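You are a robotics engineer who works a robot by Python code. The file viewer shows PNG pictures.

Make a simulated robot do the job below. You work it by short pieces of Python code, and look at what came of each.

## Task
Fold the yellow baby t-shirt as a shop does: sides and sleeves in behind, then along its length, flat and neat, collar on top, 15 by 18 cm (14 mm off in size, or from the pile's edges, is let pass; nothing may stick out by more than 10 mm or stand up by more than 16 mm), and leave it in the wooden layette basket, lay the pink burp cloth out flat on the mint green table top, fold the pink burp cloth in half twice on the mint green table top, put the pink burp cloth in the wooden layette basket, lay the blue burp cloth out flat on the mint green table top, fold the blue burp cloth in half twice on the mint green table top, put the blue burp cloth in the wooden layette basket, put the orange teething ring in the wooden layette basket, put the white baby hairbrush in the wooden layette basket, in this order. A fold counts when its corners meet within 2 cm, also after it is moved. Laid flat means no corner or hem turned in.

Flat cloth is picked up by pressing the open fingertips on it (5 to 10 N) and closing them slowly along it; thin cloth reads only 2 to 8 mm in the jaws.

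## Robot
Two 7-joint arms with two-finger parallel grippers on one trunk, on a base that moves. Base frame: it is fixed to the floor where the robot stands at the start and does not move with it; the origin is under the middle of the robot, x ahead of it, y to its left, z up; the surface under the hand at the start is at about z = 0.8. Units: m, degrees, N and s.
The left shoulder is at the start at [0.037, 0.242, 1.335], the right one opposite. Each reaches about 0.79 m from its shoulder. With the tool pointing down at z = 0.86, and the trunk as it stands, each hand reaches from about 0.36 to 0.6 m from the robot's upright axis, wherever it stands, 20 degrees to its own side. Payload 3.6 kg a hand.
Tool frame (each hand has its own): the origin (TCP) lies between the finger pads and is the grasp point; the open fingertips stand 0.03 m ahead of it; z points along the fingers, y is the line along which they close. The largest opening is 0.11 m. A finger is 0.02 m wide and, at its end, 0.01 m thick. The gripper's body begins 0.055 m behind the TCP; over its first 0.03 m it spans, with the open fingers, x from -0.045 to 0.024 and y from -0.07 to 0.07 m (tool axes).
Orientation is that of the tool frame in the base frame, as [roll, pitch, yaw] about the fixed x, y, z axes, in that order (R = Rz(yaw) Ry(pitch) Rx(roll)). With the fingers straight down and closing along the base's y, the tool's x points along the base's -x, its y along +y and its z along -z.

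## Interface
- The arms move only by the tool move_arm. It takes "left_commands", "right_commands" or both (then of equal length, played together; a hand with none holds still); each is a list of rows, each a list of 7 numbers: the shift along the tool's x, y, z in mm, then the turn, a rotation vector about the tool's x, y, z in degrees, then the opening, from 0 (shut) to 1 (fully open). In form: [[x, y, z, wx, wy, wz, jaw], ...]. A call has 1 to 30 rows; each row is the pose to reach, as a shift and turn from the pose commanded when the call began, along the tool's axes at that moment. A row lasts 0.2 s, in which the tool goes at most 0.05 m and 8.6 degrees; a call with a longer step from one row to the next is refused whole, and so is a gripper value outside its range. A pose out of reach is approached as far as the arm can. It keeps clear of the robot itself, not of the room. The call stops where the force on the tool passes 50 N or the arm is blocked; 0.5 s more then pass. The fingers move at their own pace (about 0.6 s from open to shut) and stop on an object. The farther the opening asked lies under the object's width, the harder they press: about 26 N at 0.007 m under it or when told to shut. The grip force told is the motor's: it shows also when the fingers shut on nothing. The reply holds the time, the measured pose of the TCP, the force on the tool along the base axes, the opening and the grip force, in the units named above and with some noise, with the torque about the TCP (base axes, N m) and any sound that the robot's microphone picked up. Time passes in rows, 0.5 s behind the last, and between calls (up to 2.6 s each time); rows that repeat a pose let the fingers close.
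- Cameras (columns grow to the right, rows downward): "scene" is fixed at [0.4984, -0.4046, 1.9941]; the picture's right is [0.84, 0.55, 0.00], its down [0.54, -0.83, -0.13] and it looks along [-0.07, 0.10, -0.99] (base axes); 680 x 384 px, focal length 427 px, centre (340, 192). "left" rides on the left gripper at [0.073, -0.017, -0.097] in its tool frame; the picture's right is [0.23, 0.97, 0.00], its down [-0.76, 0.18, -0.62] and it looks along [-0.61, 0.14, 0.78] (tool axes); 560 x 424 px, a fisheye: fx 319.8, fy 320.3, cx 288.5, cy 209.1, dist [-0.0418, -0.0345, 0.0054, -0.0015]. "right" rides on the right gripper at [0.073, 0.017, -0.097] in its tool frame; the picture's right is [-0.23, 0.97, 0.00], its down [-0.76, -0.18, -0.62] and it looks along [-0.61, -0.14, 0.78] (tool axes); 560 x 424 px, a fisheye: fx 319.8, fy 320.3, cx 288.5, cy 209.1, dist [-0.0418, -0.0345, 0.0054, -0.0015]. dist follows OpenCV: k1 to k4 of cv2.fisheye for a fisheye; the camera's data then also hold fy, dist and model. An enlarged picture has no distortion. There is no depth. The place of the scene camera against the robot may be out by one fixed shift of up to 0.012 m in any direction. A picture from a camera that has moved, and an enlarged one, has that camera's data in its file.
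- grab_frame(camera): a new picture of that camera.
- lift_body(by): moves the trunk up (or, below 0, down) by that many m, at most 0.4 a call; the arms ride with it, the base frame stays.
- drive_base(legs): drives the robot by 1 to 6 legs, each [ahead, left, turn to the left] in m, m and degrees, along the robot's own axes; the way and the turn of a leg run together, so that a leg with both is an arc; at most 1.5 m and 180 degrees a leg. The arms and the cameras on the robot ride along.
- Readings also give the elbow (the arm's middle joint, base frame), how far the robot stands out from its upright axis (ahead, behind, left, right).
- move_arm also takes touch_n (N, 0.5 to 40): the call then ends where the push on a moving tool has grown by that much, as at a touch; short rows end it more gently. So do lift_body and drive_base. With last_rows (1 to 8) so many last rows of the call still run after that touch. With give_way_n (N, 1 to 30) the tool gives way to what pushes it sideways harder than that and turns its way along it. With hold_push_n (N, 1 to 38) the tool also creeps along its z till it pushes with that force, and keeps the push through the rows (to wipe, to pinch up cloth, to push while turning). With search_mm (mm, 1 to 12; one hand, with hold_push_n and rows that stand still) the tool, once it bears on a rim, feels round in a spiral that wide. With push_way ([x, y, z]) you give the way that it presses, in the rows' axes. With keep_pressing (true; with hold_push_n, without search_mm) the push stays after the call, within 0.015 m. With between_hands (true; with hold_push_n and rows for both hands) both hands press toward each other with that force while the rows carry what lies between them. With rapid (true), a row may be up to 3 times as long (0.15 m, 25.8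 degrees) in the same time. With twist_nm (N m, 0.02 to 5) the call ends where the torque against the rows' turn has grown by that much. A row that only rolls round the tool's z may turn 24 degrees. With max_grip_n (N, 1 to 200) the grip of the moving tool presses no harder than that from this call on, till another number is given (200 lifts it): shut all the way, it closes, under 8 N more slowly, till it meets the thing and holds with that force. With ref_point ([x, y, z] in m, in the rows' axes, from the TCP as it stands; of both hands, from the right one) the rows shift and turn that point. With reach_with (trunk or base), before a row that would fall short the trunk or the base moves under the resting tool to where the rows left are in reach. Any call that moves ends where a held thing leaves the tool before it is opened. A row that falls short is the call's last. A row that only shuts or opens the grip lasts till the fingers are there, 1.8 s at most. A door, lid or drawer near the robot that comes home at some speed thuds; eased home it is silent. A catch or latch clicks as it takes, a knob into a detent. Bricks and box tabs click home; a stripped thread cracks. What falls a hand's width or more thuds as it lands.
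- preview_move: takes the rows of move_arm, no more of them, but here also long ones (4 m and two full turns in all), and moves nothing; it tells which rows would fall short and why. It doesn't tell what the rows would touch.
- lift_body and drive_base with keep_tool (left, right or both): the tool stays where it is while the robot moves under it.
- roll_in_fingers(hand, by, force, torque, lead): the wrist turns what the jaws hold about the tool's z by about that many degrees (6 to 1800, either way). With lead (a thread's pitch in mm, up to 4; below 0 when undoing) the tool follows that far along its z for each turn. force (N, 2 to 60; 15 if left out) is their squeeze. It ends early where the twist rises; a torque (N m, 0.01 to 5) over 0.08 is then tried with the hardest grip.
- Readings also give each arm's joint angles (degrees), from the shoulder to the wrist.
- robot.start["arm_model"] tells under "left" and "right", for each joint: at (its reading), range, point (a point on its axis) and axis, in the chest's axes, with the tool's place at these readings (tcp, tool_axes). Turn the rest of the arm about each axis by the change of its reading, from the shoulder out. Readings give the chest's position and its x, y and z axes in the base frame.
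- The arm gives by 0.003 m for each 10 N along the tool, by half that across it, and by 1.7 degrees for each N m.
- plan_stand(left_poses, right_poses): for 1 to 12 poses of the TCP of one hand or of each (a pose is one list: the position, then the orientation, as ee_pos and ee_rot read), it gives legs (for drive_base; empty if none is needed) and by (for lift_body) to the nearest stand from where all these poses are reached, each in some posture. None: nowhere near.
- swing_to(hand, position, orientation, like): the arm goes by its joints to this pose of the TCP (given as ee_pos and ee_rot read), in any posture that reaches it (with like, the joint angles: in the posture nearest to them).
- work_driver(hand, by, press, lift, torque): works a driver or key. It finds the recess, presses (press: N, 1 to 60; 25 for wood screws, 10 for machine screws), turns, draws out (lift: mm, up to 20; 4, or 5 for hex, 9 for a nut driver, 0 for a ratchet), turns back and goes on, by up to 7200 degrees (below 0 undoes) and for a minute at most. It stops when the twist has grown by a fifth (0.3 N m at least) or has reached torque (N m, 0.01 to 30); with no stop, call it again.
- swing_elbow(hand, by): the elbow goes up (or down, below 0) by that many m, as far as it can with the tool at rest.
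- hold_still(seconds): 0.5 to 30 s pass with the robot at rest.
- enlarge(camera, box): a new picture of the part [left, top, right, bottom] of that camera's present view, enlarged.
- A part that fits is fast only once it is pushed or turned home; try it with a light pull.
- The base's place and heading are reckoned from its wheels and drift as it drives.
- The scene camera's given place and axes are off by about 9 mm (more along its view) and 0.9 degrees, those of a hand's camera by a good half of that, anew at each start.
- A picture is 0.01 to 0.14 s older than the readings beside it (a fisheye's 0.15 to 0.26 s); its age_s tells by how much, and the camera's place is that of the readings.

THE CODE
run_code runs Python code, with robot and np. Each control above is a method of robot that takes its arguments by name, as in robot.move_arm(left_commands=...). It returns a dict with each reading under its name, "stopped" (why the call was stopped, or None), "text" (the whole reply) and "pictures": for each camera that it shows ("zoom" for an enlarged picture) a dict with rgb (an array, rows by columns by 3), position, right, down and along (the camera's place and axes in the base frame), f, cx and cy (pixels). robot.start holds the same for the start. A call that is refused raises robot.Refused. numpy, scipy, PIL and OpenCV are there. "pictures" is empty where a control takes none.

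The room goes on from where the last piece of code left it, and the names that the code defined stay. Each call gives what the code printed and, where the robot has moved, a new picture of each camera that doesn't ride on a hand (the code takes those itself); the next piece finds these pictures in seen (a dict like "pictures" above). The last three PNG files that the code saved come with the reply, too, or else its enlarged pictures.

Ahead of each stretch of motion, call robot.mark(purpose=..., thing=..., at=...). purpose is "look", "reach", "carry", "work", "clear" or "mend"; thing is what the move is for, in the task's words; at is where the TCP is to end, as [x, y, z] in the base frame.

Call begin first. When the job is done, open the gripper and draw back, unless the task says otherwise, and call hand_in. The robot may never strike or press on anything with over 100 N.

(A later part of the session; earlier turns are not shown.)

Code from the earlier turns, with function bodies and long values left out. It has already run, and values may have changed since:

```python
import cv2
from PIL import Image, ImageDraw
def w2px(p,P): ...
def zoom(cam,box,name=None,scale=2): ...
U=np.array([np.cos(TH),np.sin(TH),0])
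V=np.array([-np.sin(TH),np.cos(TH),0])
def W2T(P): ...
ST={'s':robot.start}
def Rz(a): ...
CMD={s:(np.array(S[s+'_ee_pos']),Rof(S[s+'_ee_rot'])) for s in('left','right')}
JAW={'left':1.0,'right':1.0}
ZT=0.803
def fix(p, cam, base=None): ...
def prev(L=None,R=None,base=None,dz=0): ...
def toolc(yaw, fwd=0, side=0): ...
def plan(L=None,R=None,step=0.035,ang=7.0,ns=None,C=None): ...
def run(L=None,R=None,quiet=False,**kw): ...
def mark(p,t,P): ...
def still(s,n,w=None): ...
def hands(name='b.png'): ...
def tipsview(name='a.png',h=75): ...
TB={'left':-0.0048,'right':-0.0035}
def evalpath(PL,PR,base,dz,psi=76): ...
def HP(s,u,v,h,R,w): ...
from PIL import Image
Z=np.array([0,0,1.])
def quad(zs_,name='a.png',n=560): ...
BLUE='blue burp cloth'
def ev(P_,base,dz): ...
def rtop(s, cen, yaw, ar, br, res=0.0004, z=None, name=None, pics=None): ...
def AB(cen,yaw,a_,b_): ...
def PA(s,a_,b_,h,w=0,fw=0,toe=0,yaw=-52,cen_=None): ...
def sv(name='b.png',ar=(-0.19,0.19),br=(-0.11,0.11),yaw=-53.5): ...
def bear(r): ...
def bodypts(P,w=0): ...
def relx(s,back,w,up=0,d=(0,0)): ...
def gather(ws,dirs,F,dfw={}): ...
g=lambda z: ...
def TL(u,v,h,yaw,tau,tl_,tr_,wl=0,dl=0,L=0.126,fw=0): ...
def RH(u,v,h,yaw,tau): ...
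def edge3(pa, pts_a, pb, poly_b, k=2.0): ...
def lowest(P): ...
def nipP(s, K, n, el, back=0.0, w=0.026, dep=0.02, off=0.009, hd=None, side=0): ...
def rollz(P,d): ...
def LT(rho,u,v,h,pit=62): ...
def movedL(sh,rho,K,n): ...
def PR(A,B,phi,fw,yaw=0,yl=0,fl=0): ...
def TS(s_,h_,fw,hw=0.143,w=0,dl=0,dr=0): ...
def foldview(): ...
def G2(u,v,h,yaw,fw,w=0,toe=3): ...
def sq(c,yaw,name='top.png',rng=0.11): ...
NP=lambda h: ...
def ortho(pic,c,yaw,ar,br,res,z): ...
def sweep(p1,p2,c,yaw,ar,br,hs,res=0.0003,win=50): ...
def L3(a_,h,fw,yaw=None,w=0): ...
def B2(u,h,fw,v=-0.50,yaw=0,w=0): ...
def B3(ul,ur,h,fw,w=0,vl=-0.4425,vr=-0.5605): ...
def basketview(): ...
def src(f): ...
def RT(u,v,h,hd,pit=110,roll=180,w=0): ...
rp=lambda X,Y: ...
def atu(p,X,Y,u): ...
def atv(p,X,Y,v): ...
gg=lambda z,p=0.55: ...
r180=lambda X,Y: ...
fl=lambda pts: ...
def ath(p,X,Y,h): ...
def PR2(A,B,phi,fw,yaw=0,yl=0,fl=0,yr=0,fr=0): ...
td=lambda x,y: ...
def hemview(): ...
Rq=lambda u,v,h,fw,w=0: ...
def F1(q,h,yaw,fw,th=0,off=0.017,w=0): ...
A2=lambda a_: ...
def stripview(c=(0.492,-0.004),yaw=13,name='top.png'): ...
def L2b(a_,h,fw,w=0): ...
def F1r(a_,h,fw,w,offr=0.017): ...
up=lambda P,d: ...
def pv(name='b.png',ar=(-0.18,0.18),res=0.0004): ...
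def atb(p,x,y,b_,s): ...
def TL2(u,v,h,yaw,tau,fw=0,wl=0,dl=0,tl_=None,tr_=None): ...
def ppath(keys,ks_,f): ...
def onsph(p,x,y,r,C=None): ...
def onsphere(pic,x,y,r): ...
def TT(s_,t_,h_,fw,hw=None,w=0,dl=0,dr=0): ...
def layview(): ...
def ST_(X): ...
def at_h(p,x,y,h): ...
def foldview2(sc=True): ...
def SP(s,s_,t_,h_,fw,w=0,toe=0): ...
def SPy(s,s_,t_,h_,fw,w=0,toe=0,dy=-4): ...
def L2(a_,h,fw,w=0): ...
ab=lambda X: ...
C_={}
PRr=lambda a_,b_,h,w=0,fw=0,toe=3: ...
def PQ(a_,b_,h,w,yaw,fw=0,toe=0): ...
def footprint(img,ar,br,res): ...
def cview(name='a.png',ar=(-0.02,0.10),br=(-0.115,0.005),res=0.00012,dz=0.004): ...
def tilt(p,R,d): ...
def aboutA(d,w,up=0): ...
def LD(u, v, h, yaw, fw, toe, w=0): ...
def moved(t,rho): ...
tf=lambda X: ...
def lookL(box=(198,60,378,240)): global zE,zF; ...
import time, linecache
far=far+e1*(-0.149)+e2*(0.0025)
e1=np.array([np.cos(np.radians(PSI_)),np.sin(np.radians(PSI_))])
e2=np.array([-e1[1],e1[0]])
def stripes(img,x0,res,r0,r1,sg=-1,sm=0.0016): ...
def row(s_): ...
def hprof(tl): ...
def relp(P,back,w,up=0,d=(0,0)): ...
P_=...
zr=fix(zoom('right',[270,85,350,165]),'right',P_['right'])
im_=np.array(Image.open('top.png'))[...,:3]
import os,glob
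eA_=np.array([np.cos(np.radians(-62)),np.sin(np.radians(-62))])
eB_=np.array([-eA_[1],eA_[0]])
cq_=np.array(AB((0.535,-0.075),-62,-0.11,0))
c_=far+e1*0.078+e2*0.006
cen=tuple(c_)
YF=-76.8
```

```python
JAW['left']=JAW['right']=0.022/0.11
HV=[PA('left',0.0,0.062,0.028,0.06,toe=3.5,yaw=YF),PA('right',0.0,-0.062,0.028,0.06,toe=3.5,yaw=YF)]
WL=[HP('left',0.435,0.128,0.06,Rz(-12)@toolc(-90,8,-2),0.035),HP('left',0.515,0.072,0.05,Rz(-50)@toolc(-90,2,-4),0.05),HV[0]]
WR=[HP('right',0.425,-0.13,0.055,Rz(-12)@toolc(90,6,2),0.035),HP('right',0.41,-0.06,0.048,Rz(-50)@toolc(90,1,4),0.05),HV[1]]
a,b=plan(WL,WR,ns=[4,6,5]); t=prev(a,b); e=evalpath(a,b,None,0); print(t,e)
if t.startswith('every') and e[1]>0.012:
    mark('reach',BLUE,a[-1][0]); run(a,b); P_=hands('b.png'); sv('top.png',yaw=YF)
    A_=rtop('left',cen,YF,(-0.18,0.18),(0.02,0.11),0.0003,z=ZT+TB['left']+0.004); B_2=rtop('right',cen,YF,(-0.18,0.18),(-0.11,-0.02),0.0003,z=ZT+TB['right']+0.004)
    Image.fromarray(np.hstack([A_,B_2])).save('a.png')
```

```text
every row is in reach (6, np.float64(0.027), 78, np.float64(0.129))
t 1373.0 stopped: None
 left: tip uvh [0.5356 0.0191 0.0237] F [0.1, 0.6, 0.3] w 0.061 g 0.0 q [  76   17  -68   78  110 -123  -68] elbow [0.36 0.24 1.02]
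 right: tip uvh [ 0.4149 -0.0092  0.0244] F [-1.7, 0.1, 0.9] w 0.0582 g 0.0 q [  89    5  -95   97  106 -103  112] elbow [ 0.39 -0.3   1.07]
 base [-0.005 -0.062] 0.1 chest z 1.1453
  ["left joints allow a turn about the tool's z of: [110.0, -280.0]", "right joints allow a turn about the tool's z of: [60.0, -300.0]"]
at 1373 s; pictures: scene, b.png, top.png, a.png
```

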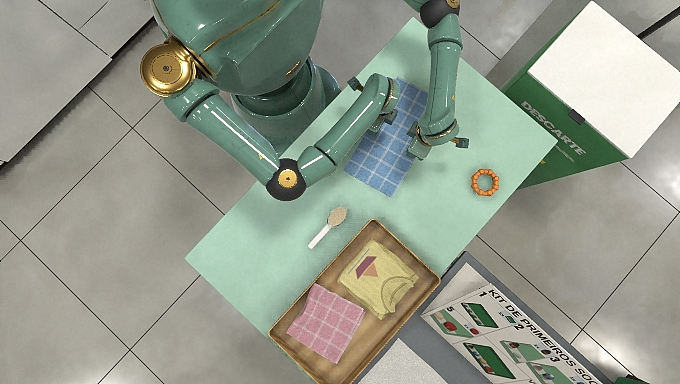

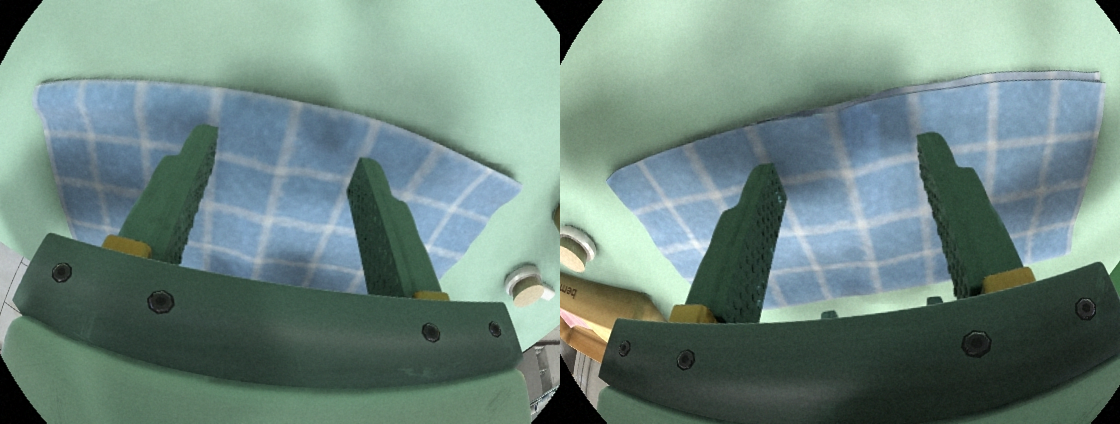

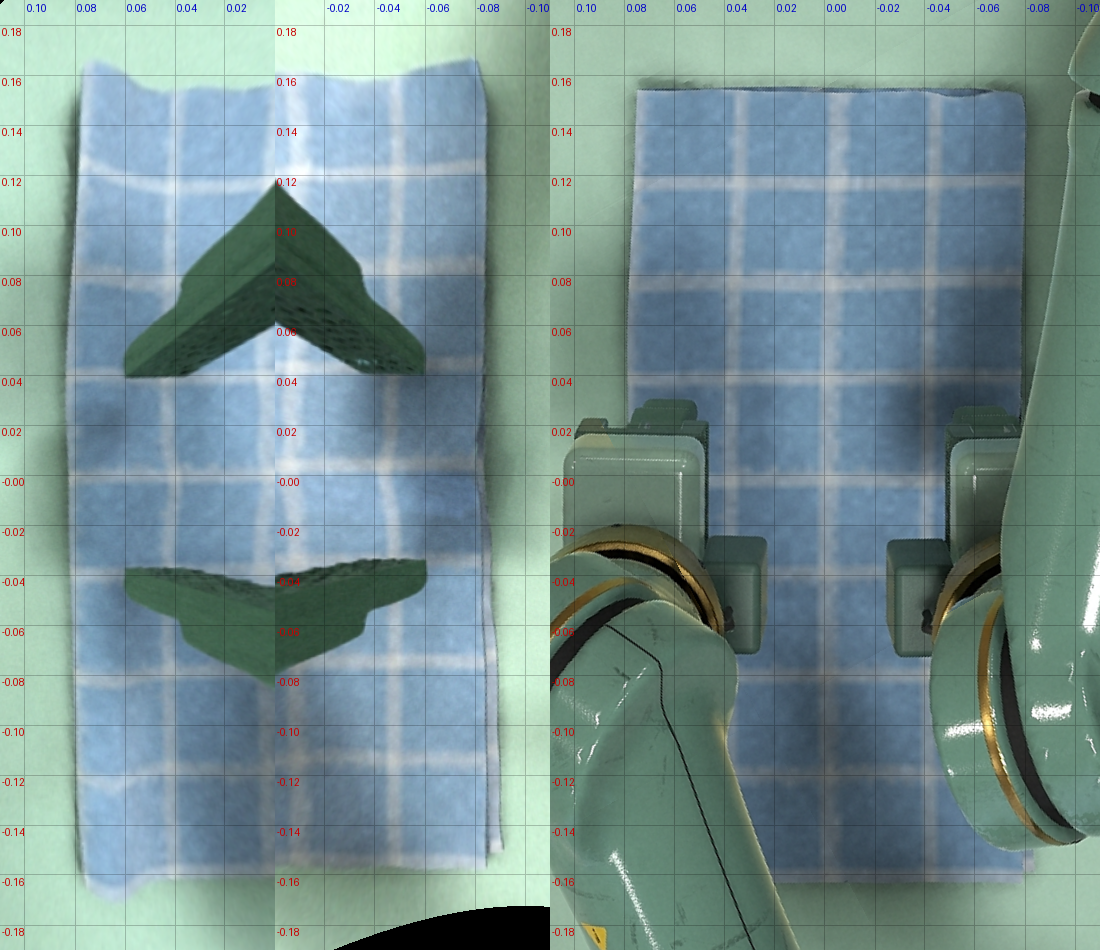

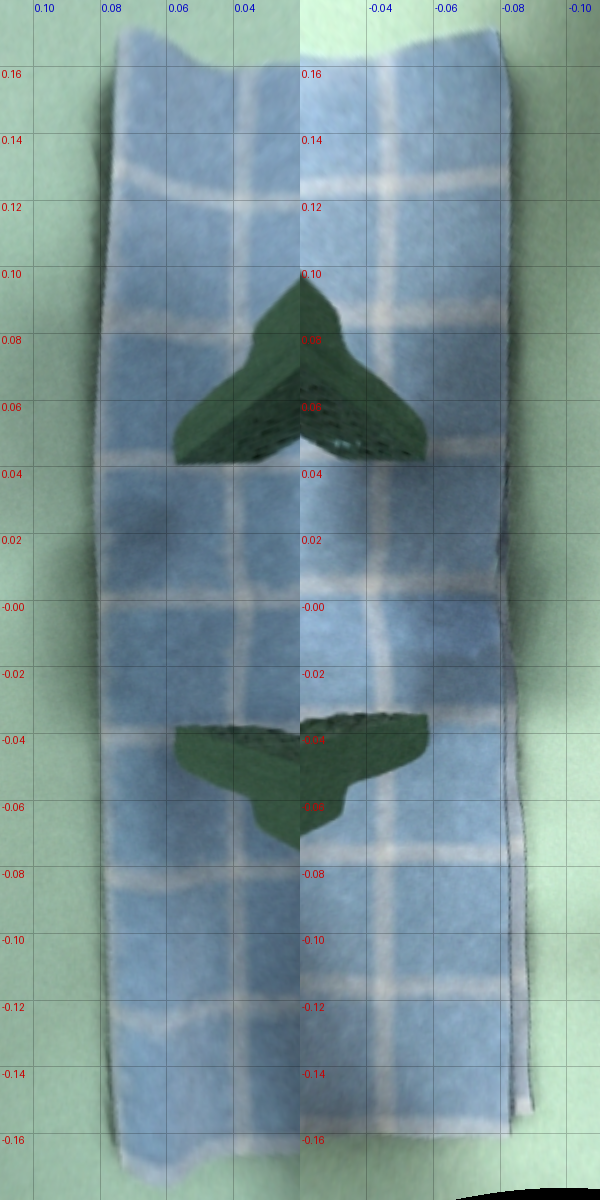

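```python
ea=Rz(YF)@U; eb=Rz(YF)@V
tq0={s:np.array(ST['s'][s+'_ft_torque']) for s in('left','right')}
WL=[PA('left',-0.001,0.065,0.018,0.06,fw=-0.1,toe=3,yaw=YF),PA('left',-0.001,0.065,0.009,0.06,fw=-0.1,toe=3,yaw=YF)]
WR=[PA('right',0.001,-0.067,0.016,0.061,fw=0.15,toe=3,yaw=YF),PA('right',0.001,-0.067,0.008,0.061,fw=0.15,toe=3,yaw=YF)]
a,b=plan(WL,WR,ns=[1,1]); t=prev(a,b); print(t,evalpath(a,b,None,0))
if t.startswith('every'):
    mark('reach',BLUE,WL[-1][0]); r=run(a,b)
    pv(ar=(-0.1,0.1),res=0.0002); zs=tipsview('a.png',110)
```

```text
every row is in reach (28, np.float64(0.031), 77, np.float64(0.13))
t 1373.9 stopped: None
 left: tip uvh [0.5386 0.0206 0.0036] F [-0.1, 0.5, 0.3] w 0.061 g 0.1 q [  73   16  -68   77  105 -120  -71] elbow [0.36 0.24 1.01]
 right: tip uvh [ 0.4107 -0.0111  0.0042] F [-1.6, -0.5, 0.9] w 0.0612 g 0.0 q [  87    5  -96   96  104 -102  112] elbow [ 0.38 -0.3   1.06]
 base [-0.005 -0.062] 0.1 chest z 1.1453
  ["left joints allow a turn about the tool's z of: [100.0, -250.0]", "right joints allow a turn about the tool's z of: [60.0, -290.0]"]
at 1374 s; pictures: scene, b.png, a.png
```

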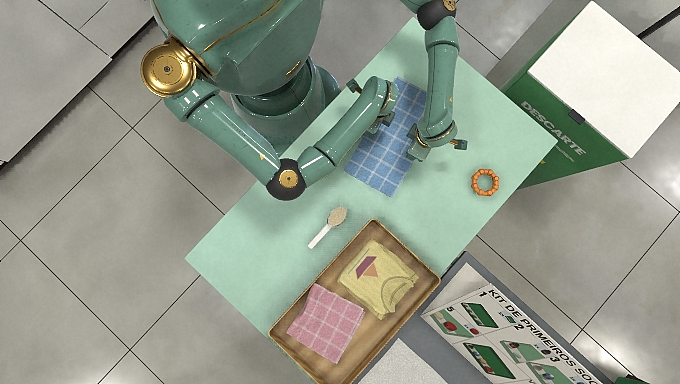

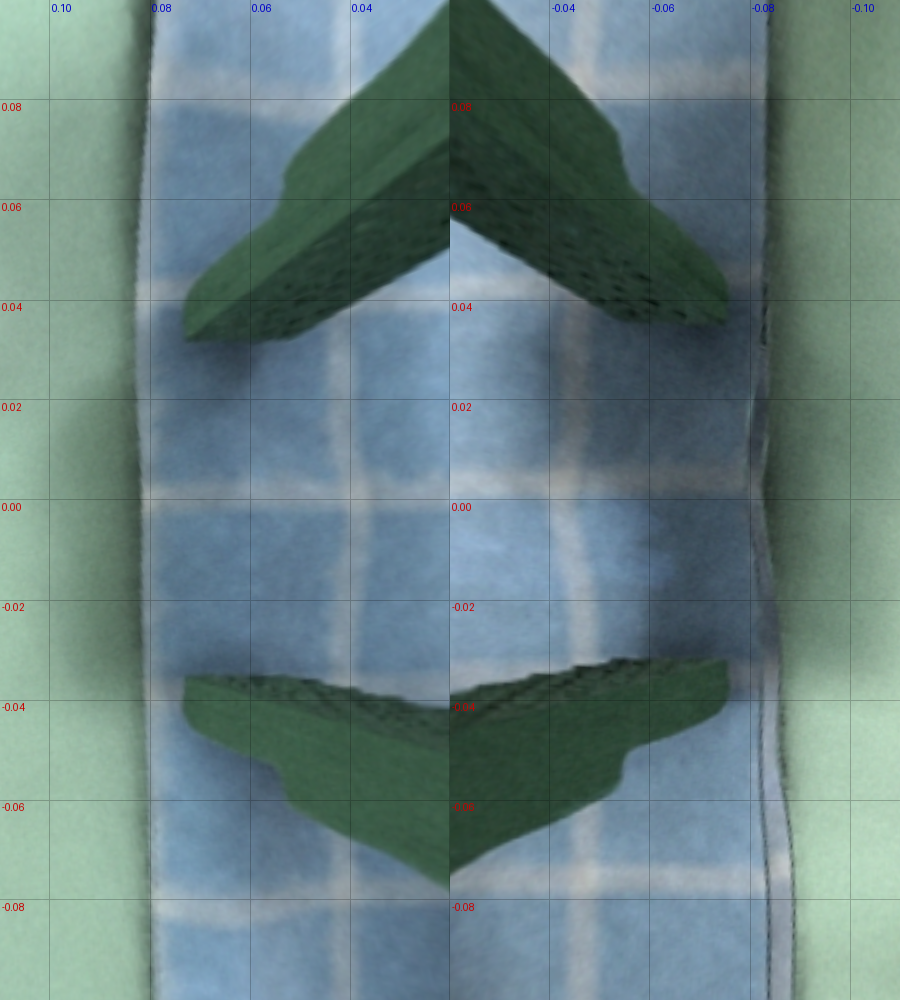

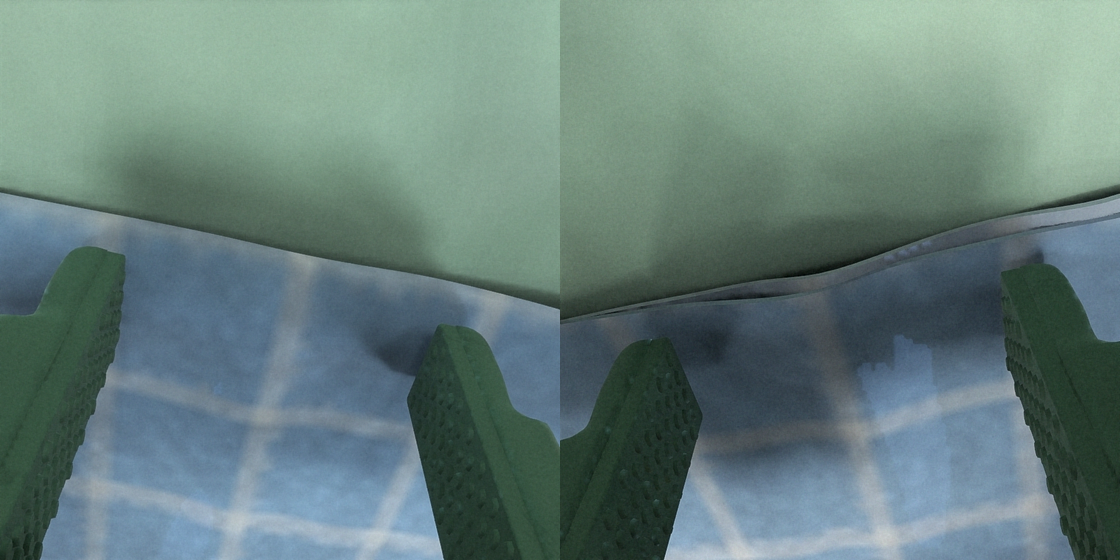

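```python
WL=[PA('left',-0.0013,0.0655,0.005,0.06,fw=-0.1,toe=3,yaw=YF)]
WR=[PA('right',0.0003,-0.068,0.004,0.061,fw=0.2,toe=3,yaw=YF)]
a,b=plan(WL,WR,ns=[1]); r=run(a,b,quiet=True)
mark('work',BLUE,CMD['left'][0]+0.028*ea)
r=run(still('left',5),still('right',5),hold_push_n=9); bear(r)
pv(ar=(-0.1,0.1),res=0.0002); zs=tipsview('a.png',110)
```

```text
t 1376.3 stopped: None
 left: tip uvh [ 0.5396  0.0205 -0.0043] F [-1.1, 1.5, 8.1] w 0.0592 g 0.3 q [  72   16  -68   76  103 -119  -73] elbow [0.36 0.24 1.01]
 right: tip uvh [ 0.4098 -0.0113 -0.0021] F [-1.6, -1.3, 9.9] w 0.0612 g 0.1 q [  86    5  -96   96  102 -101  111] elbow [ 0.38 -0.3   1.06]
 base [-0.005 -0.062] 0.1 chest z 1.1455
  ["left joints allow a turn about the tool's z of: [100.0, -250.0]", "right joints allow a turn about the tool's z of: [60.0, -290.0]"]
left load at a=-0.0151 of +-0.032
right load at a=-0.0060 of +-0.033
at 1376 s; pictures: scene, b.png, a.png
```

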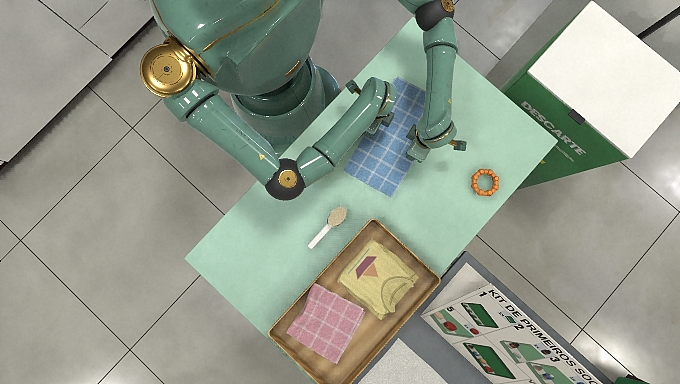

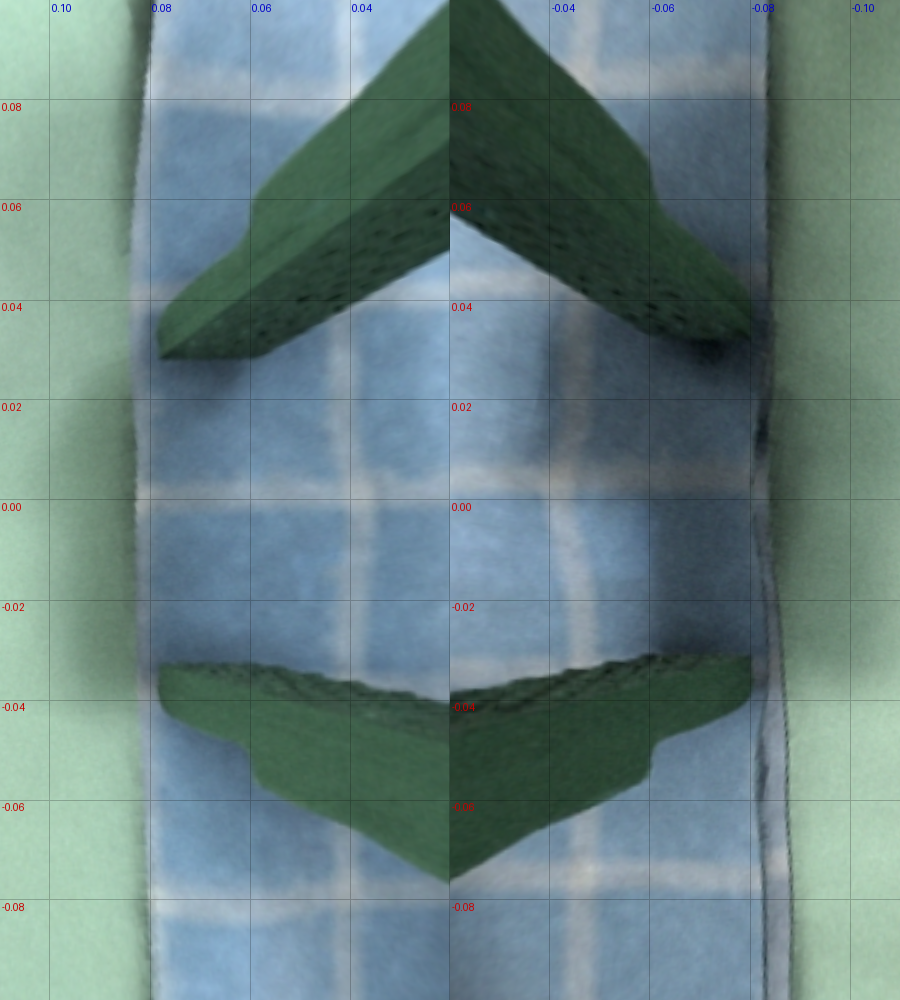

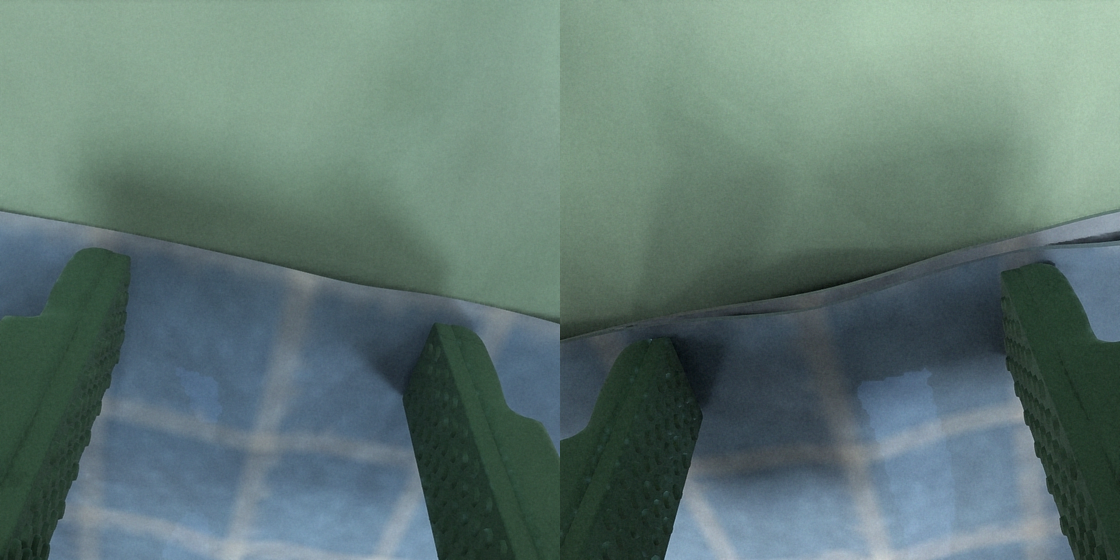

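```python
JAW['left']=0.0595/0.11; JAW['right']=0.061/0.11
r=gather([0.055,0.05,0.045,0.04],{'left':ea,'right':ea},9,{'right':0.05}); bear(r)
pv(ar=(-0.1,0.1),res=0.0002); zs=tipsview('a.png',90)
for z in zs: z['rgb']=gg(z,0.6)
quad(zs,'a.png',700)
```

```text
t 1377.7 stopped: None
 left: tip uvh [ 0.5421  0.0116 -0.0044] F [-0.5, 2.7, 10.6] w 0.0388 g 0.2 q [  73   14  -68   74  103 -119  -73] elbow [0.36 0.23 1.01]
 right: tip uvh [ 0.4115 -0.0215 -0.0023] F [-1.4, 1.5, 8.1] w 0.0388 g 0.0 q [  86    7  -96   97  102 -101  110] elbow [ 0.38 -0.31  1.06]
 base [-0.005 -0.062] 0.1 chest z 1.1455
  ["left joints allow a turn about the tool's z of: [100.0, -250.0]", "right joints allow a turn about the tool's z of: [60.0, -290.0]"]
left load at a=-0.0082 of +-0.021
right load at a=0.0066 of +-0.021
at 1378 s; pictures: scene, b.png, a.png
```

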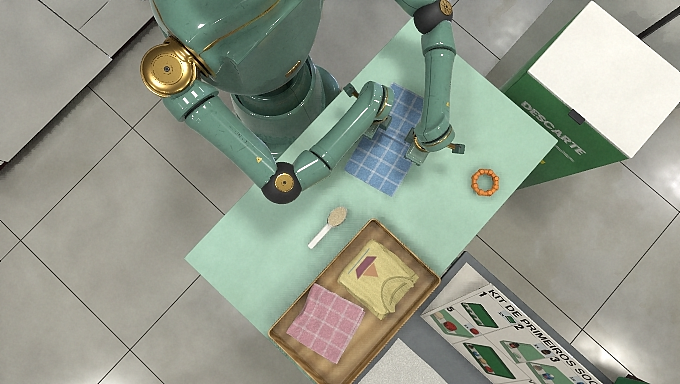

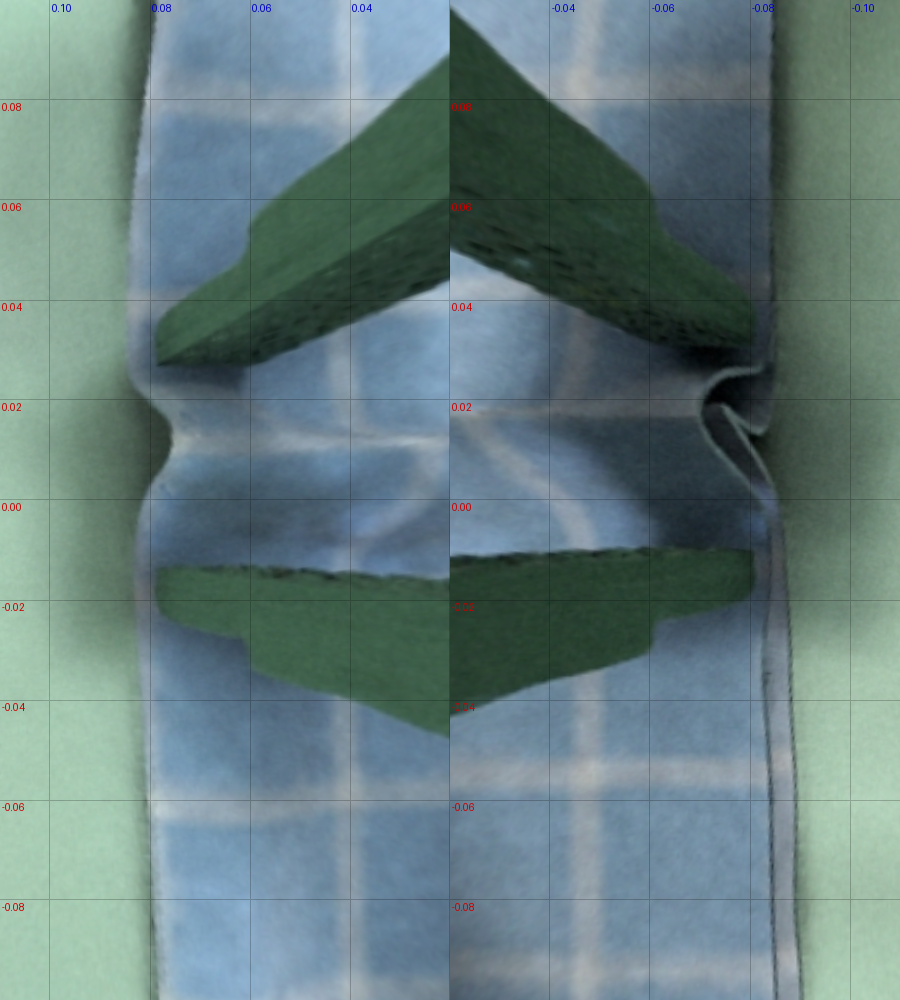

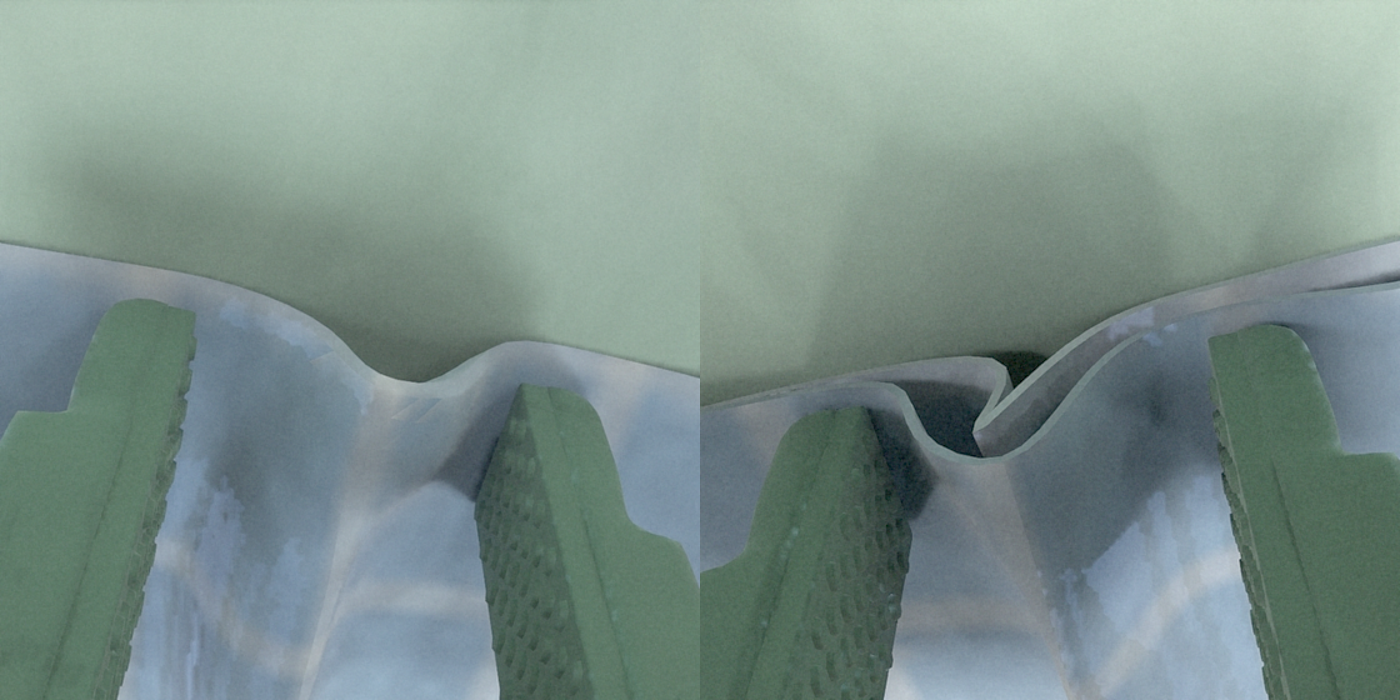

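```python
JAW['left']=JAW['right']=0.0388/0.11
r=gather([0.035,0.031],{'left':-ea,'right':-ea},9,{'left':-0.15}); bear(r)
pv(ar=(-0.1,0.1),res=0.0002); zs=tipsview('a.png',75)
for z in zs: z['rgb']=gg(z,0.6)
quad(zs,'a.png',700)
```

```text
t 1378.8 stopped: None
 left: tip uvh [ 0.5414  0.014  -0.0044] F [-0.3, -0.9, 9.3] w 0.0304 g 0.1 q [  73   15  -68   75  102 -119  -73] elbow [0.36 0.23 1.01]
 right: tip uvh [ 0.4106 -0.0188 -0.002 ] F [-1.5, -1.7, 8.2] w 0.0298 g 0.4 q [  86    6  -96   97  102 -101  111] elbow [ 0.38 -0.31  1.06]
 base [-0.005 -0.062] 0.1 chest z 1.1455
  ["left joints allow a turn about the tool's z of: [100.0, -250.0]", "right joints allow a turn about the tool's z of: [60.0, -290.0]"]
left load at a=-0.0090 of +-0.017
right load at a=-0.0014 of +-0.017
at 1379 s; pictures: scene, b.png, a.png
```

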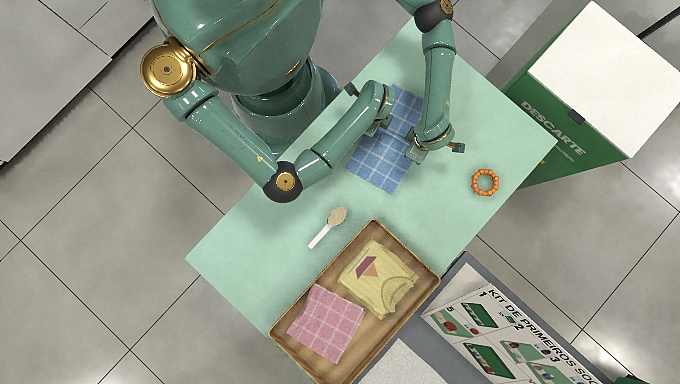

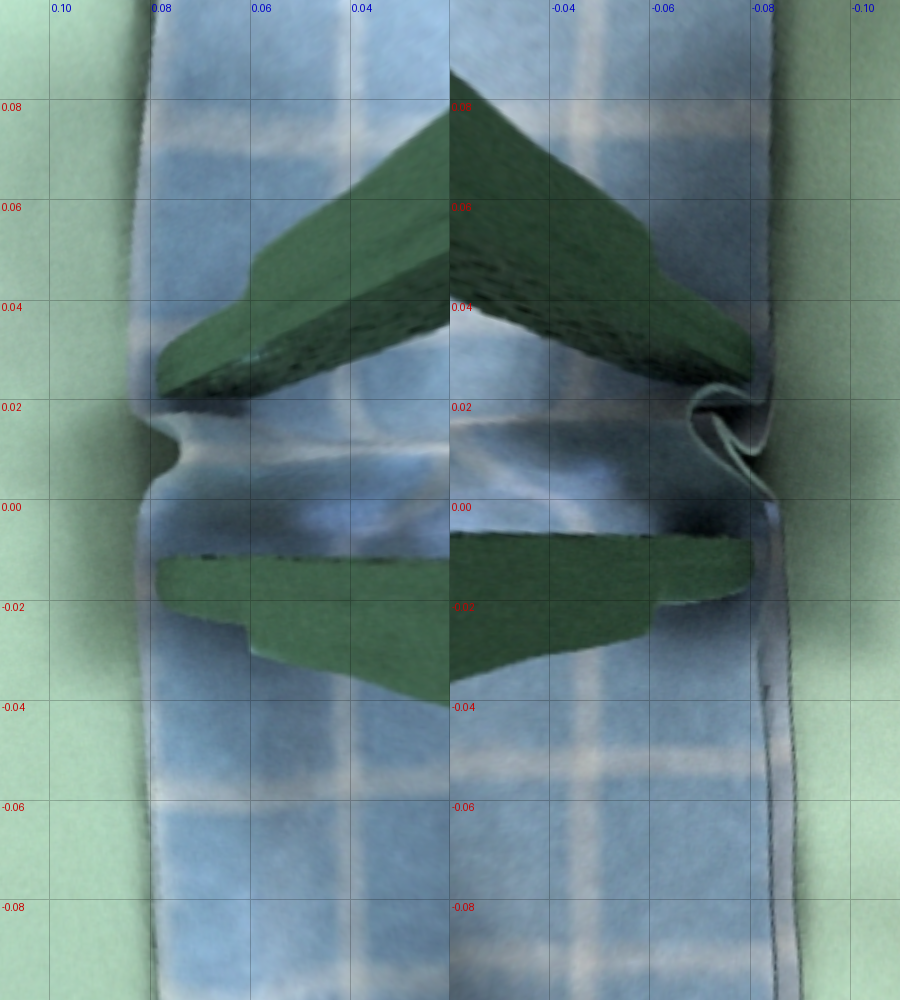

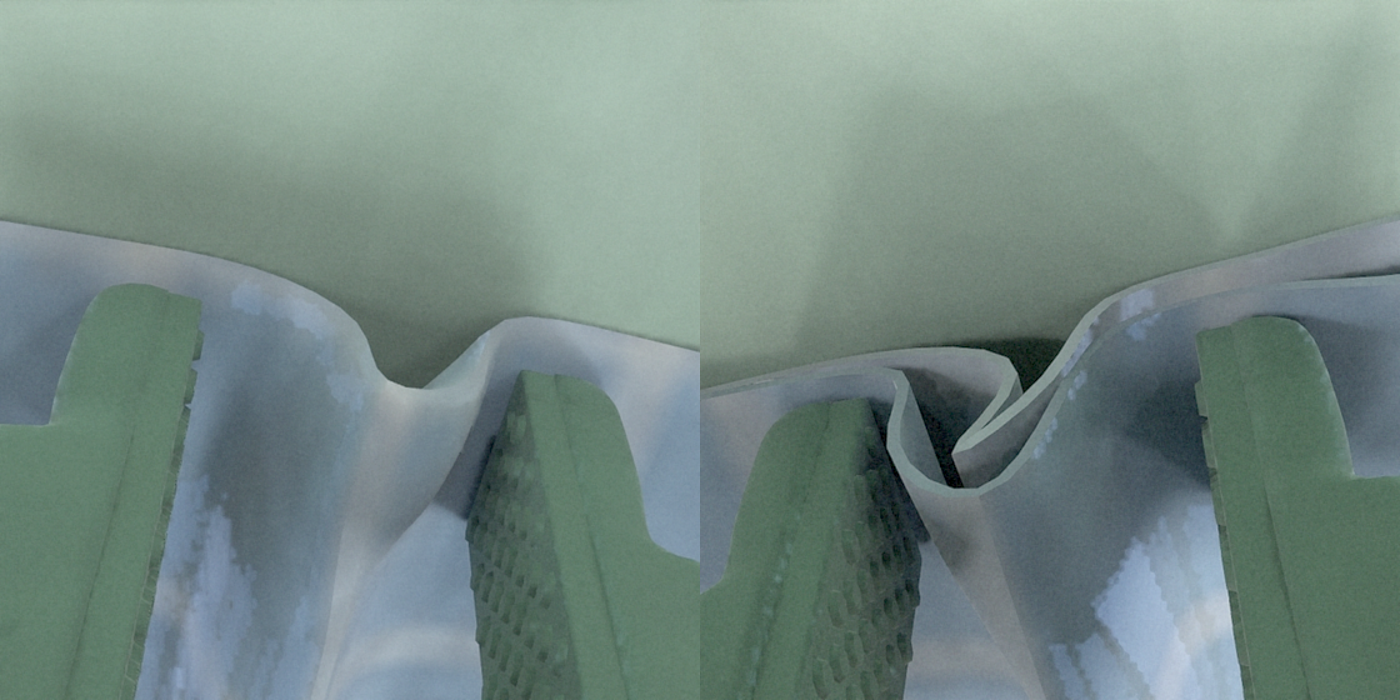

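```python
def profile(side,b0,ar=(-0.04,0.05),hr=(-0.006,0.04),res=0.00008,h=75,name='a.png',cx=288,cy=150):
    bl=robot.grab_frame(camera=side)['pictures'][side]; z=fix(zoom(side,[cx-h,cy-h,cx+h,cy+h]),side,bl); z['rgb']=gg(z,0.55)
    H_,A_=np.meshgrid(np.arange(hr[1],hr[0],-res),np.arange(ar[0],ar[1],res),indexing='ij')
    c3=cen[0]*U+cen[1]*V; X=c3+A_[...,None]*ea+b0*eb+(ZT+TB[side]+H_)[...,None]*Z
    uv=w2px(z,X).astype(np.float32); im=Image.fromarray(cv2.remap(z['rgb'],uv[...,0],uv[...,1],cv2.INTER_CUBIC)); d=ImageDraw.Draw(im,'RGBA')
    for x in np.arange(np.ceil(ar[0]*100)/100,ar[1],0.01): d.line([((x-ar[0])/res,0),((x-ar[0])/res,im.size[1])],fill=(0,0,0,70)); d.text(((x-ar[0])/res+2,2),'%d'%round(x*1000),fill=(255,0,0))
    for y in np.arange(0,hr[1],0.01): d.line([(0,(hr[1]-y)/res),(im.size[0],(hr[1]-y)/res)],fill=(0,0,0,70)); d.text((2,(hr[1]-y)/res+2),'%d'%round(y*1000),fill=(255,0,0))
    if name: im.save(name)
    return im
profile('right',-0.0835); profile('left',0.0845,name='b.png')
print(np.round([(W2T(P_['right']['position'])[:2]-np.array(cen))@np.array([np.cos(np.radians(YF)),np.sin(np.radians(YF))])],4))
```

```text
[-0.0166]
at 1379 s; pictures: a.png, b.png
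```

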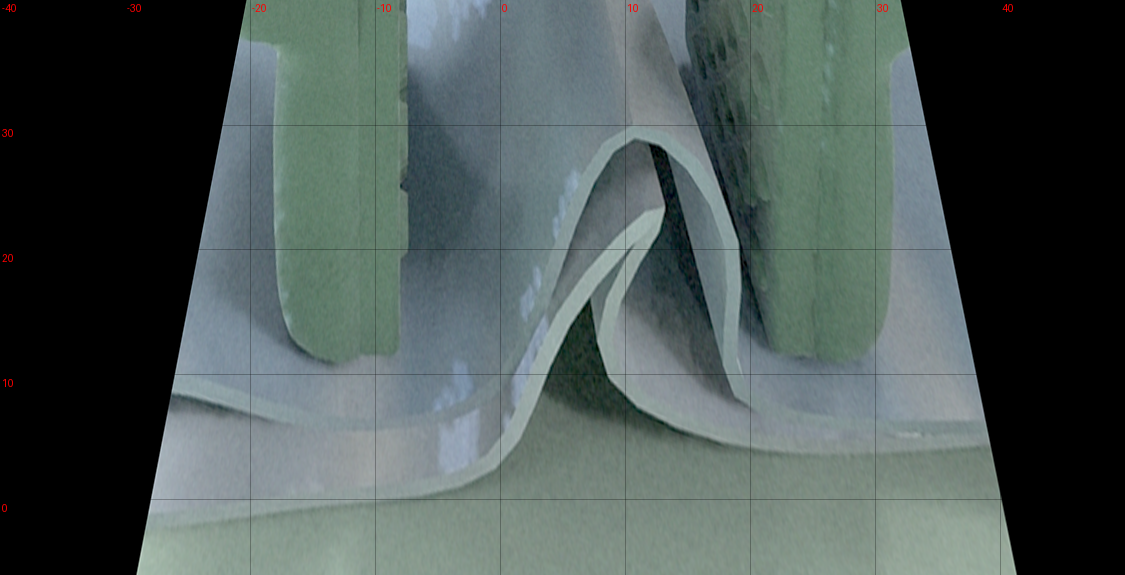

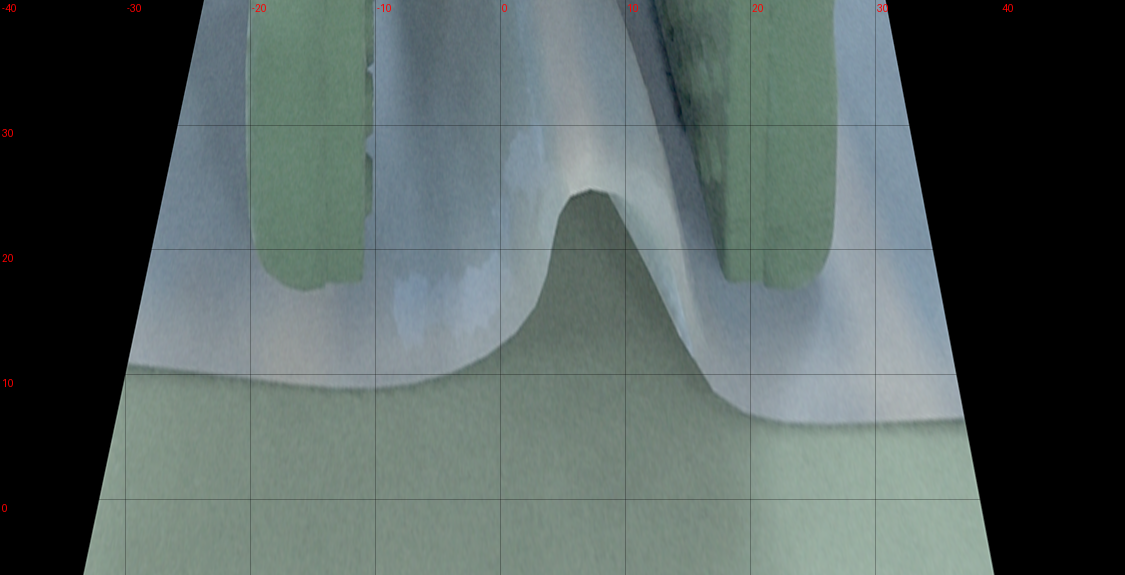

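```python
JAW['left']=JAW['right']=0.030/0.11
r=gather([0.026,0.022,0.019],{'left':ea,'right':ea},9,{'right':0.1}); bear(r)
pv(ar=(-0.1,0.1),res=0.0002)
Image.fromarray(np.vstack([np.array(profile('right',-0.0835,name=None)),np.array(profile('left',0.0845,name=None))])).save('a.png')
```

```text
t 1380.0 stopped: None
 left: tip uvh [ 0.5422  0.0104 -0.0043] F [-0.2, 2.6, 9.9] w 0.019 g 0.3 q [  73   14  -68   74  102 -119  -73] elbow [0.36 0.23 1.01]
 right: tip uvh [ 0.4119 -0.0222 -0.0022] F [-1.8, 1.2, 7.6] w 0.0174 g 0.0 q [  86    7  -96   98  102 -101  110] elbow [ 0.38 -0.31  1.06]
 base [-0.005 -0.062] 0.1 chest z 1.1455
  ["left joints allow a turn about the tool's z of: [100.0, -250.0]", "right joints allow a turn about the tool's z of: [60.0, -290.0]"]
left load at a=-0.0009 of +-0.011
right load at a=-0.0015 of +-0.011
at 1380 s; pictures: scene, b.png, a.png
```

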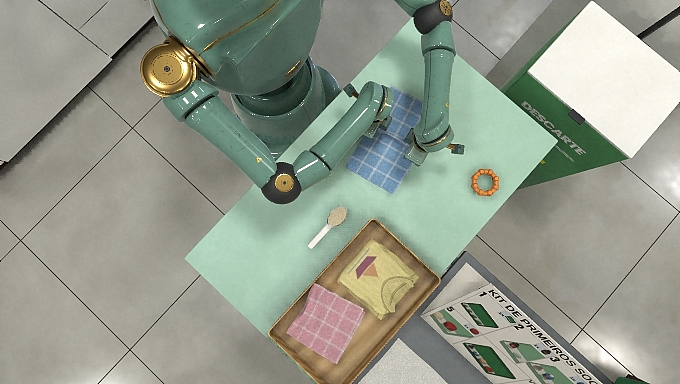

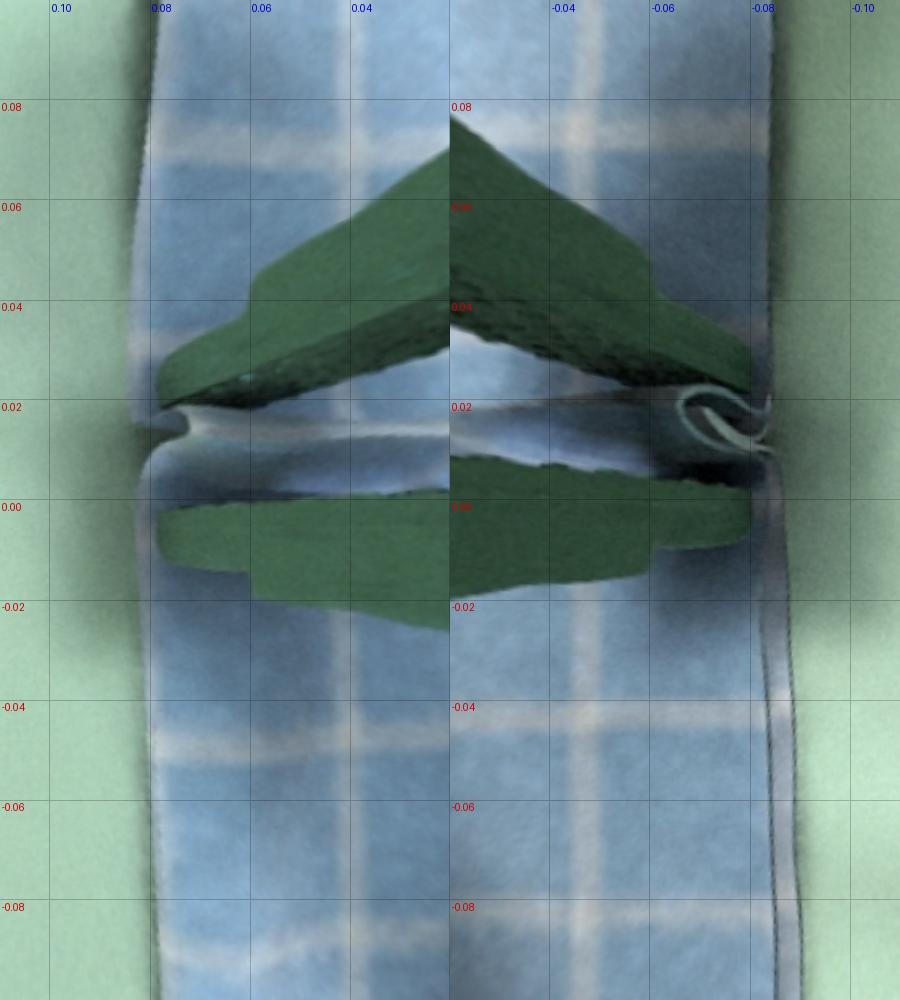

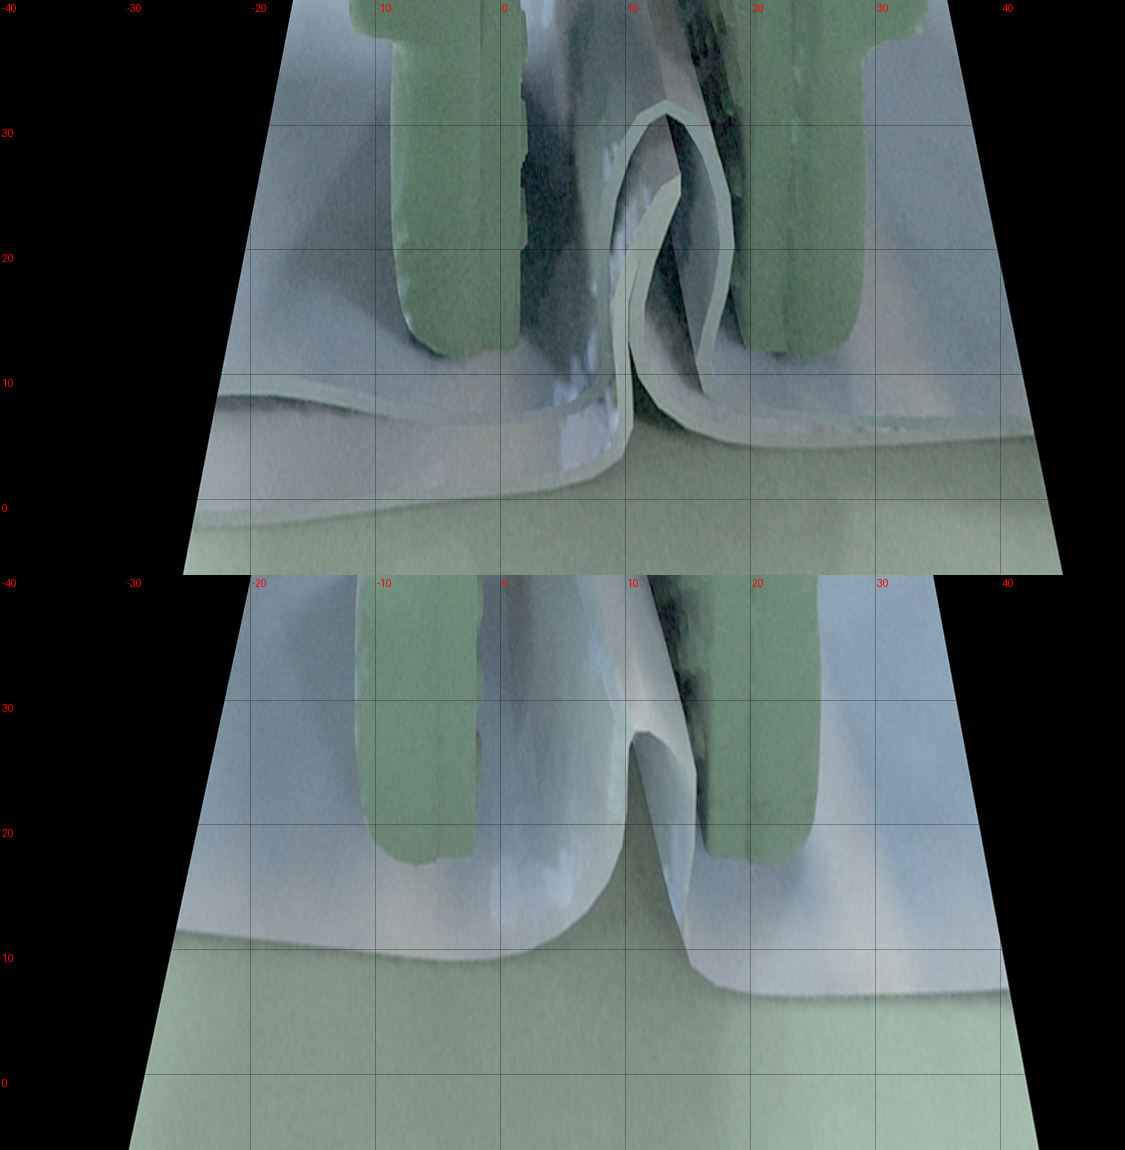

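```python
JAW['left']=0.019/0.11; JAW['right']=0.0174/0.11
rows={}
for s,sh in(('left',0.0022),('right',0.0015)):
    p,R=CMD[s]; rows[s]=[(p+Z*0.003,R,JAW[s]),(p+Z*0.0035+ea*sh,R,0.014/0.11)]
r=run(rows['left'],rows['right'])
pv(ar=(-0.1,0.1),res=0.0002)
Image.fromarray(np.vstack([np.array(profile('right',-0.0835,name=None)),np.array(profile('left',0.0845,name=None))])).save('a.png')
```

```text
t 1381.3 stopped: None
 left: tip uvh [ 0.5425  0.0076 -0.0042] F [-0.4, 0.3, 3.3] w 0.0149 g 0.0 q [  73   14  -68   74  103 -119  -73] elbow [0.36 0.23 1.01]
 right: tip uvh [ 0.4126 -0.0253 -0.0018] F [-1.8, 0.3, 1.9] w 0.0125 g 0.2 q [  86    7  -96   98  102 -101  110] elbow [ 0.38 -0.32  1.06]
 base [-0.005 -0.062] 0.1 chest z 1.1452
  ["left joints allow a turn about the tool's z of: [100.0, -250.0]", "right joints allow a turn about the tool's z of: [60.0, -290.0]"]
at 1381 s; pictures: scene, b.png, a.png
```

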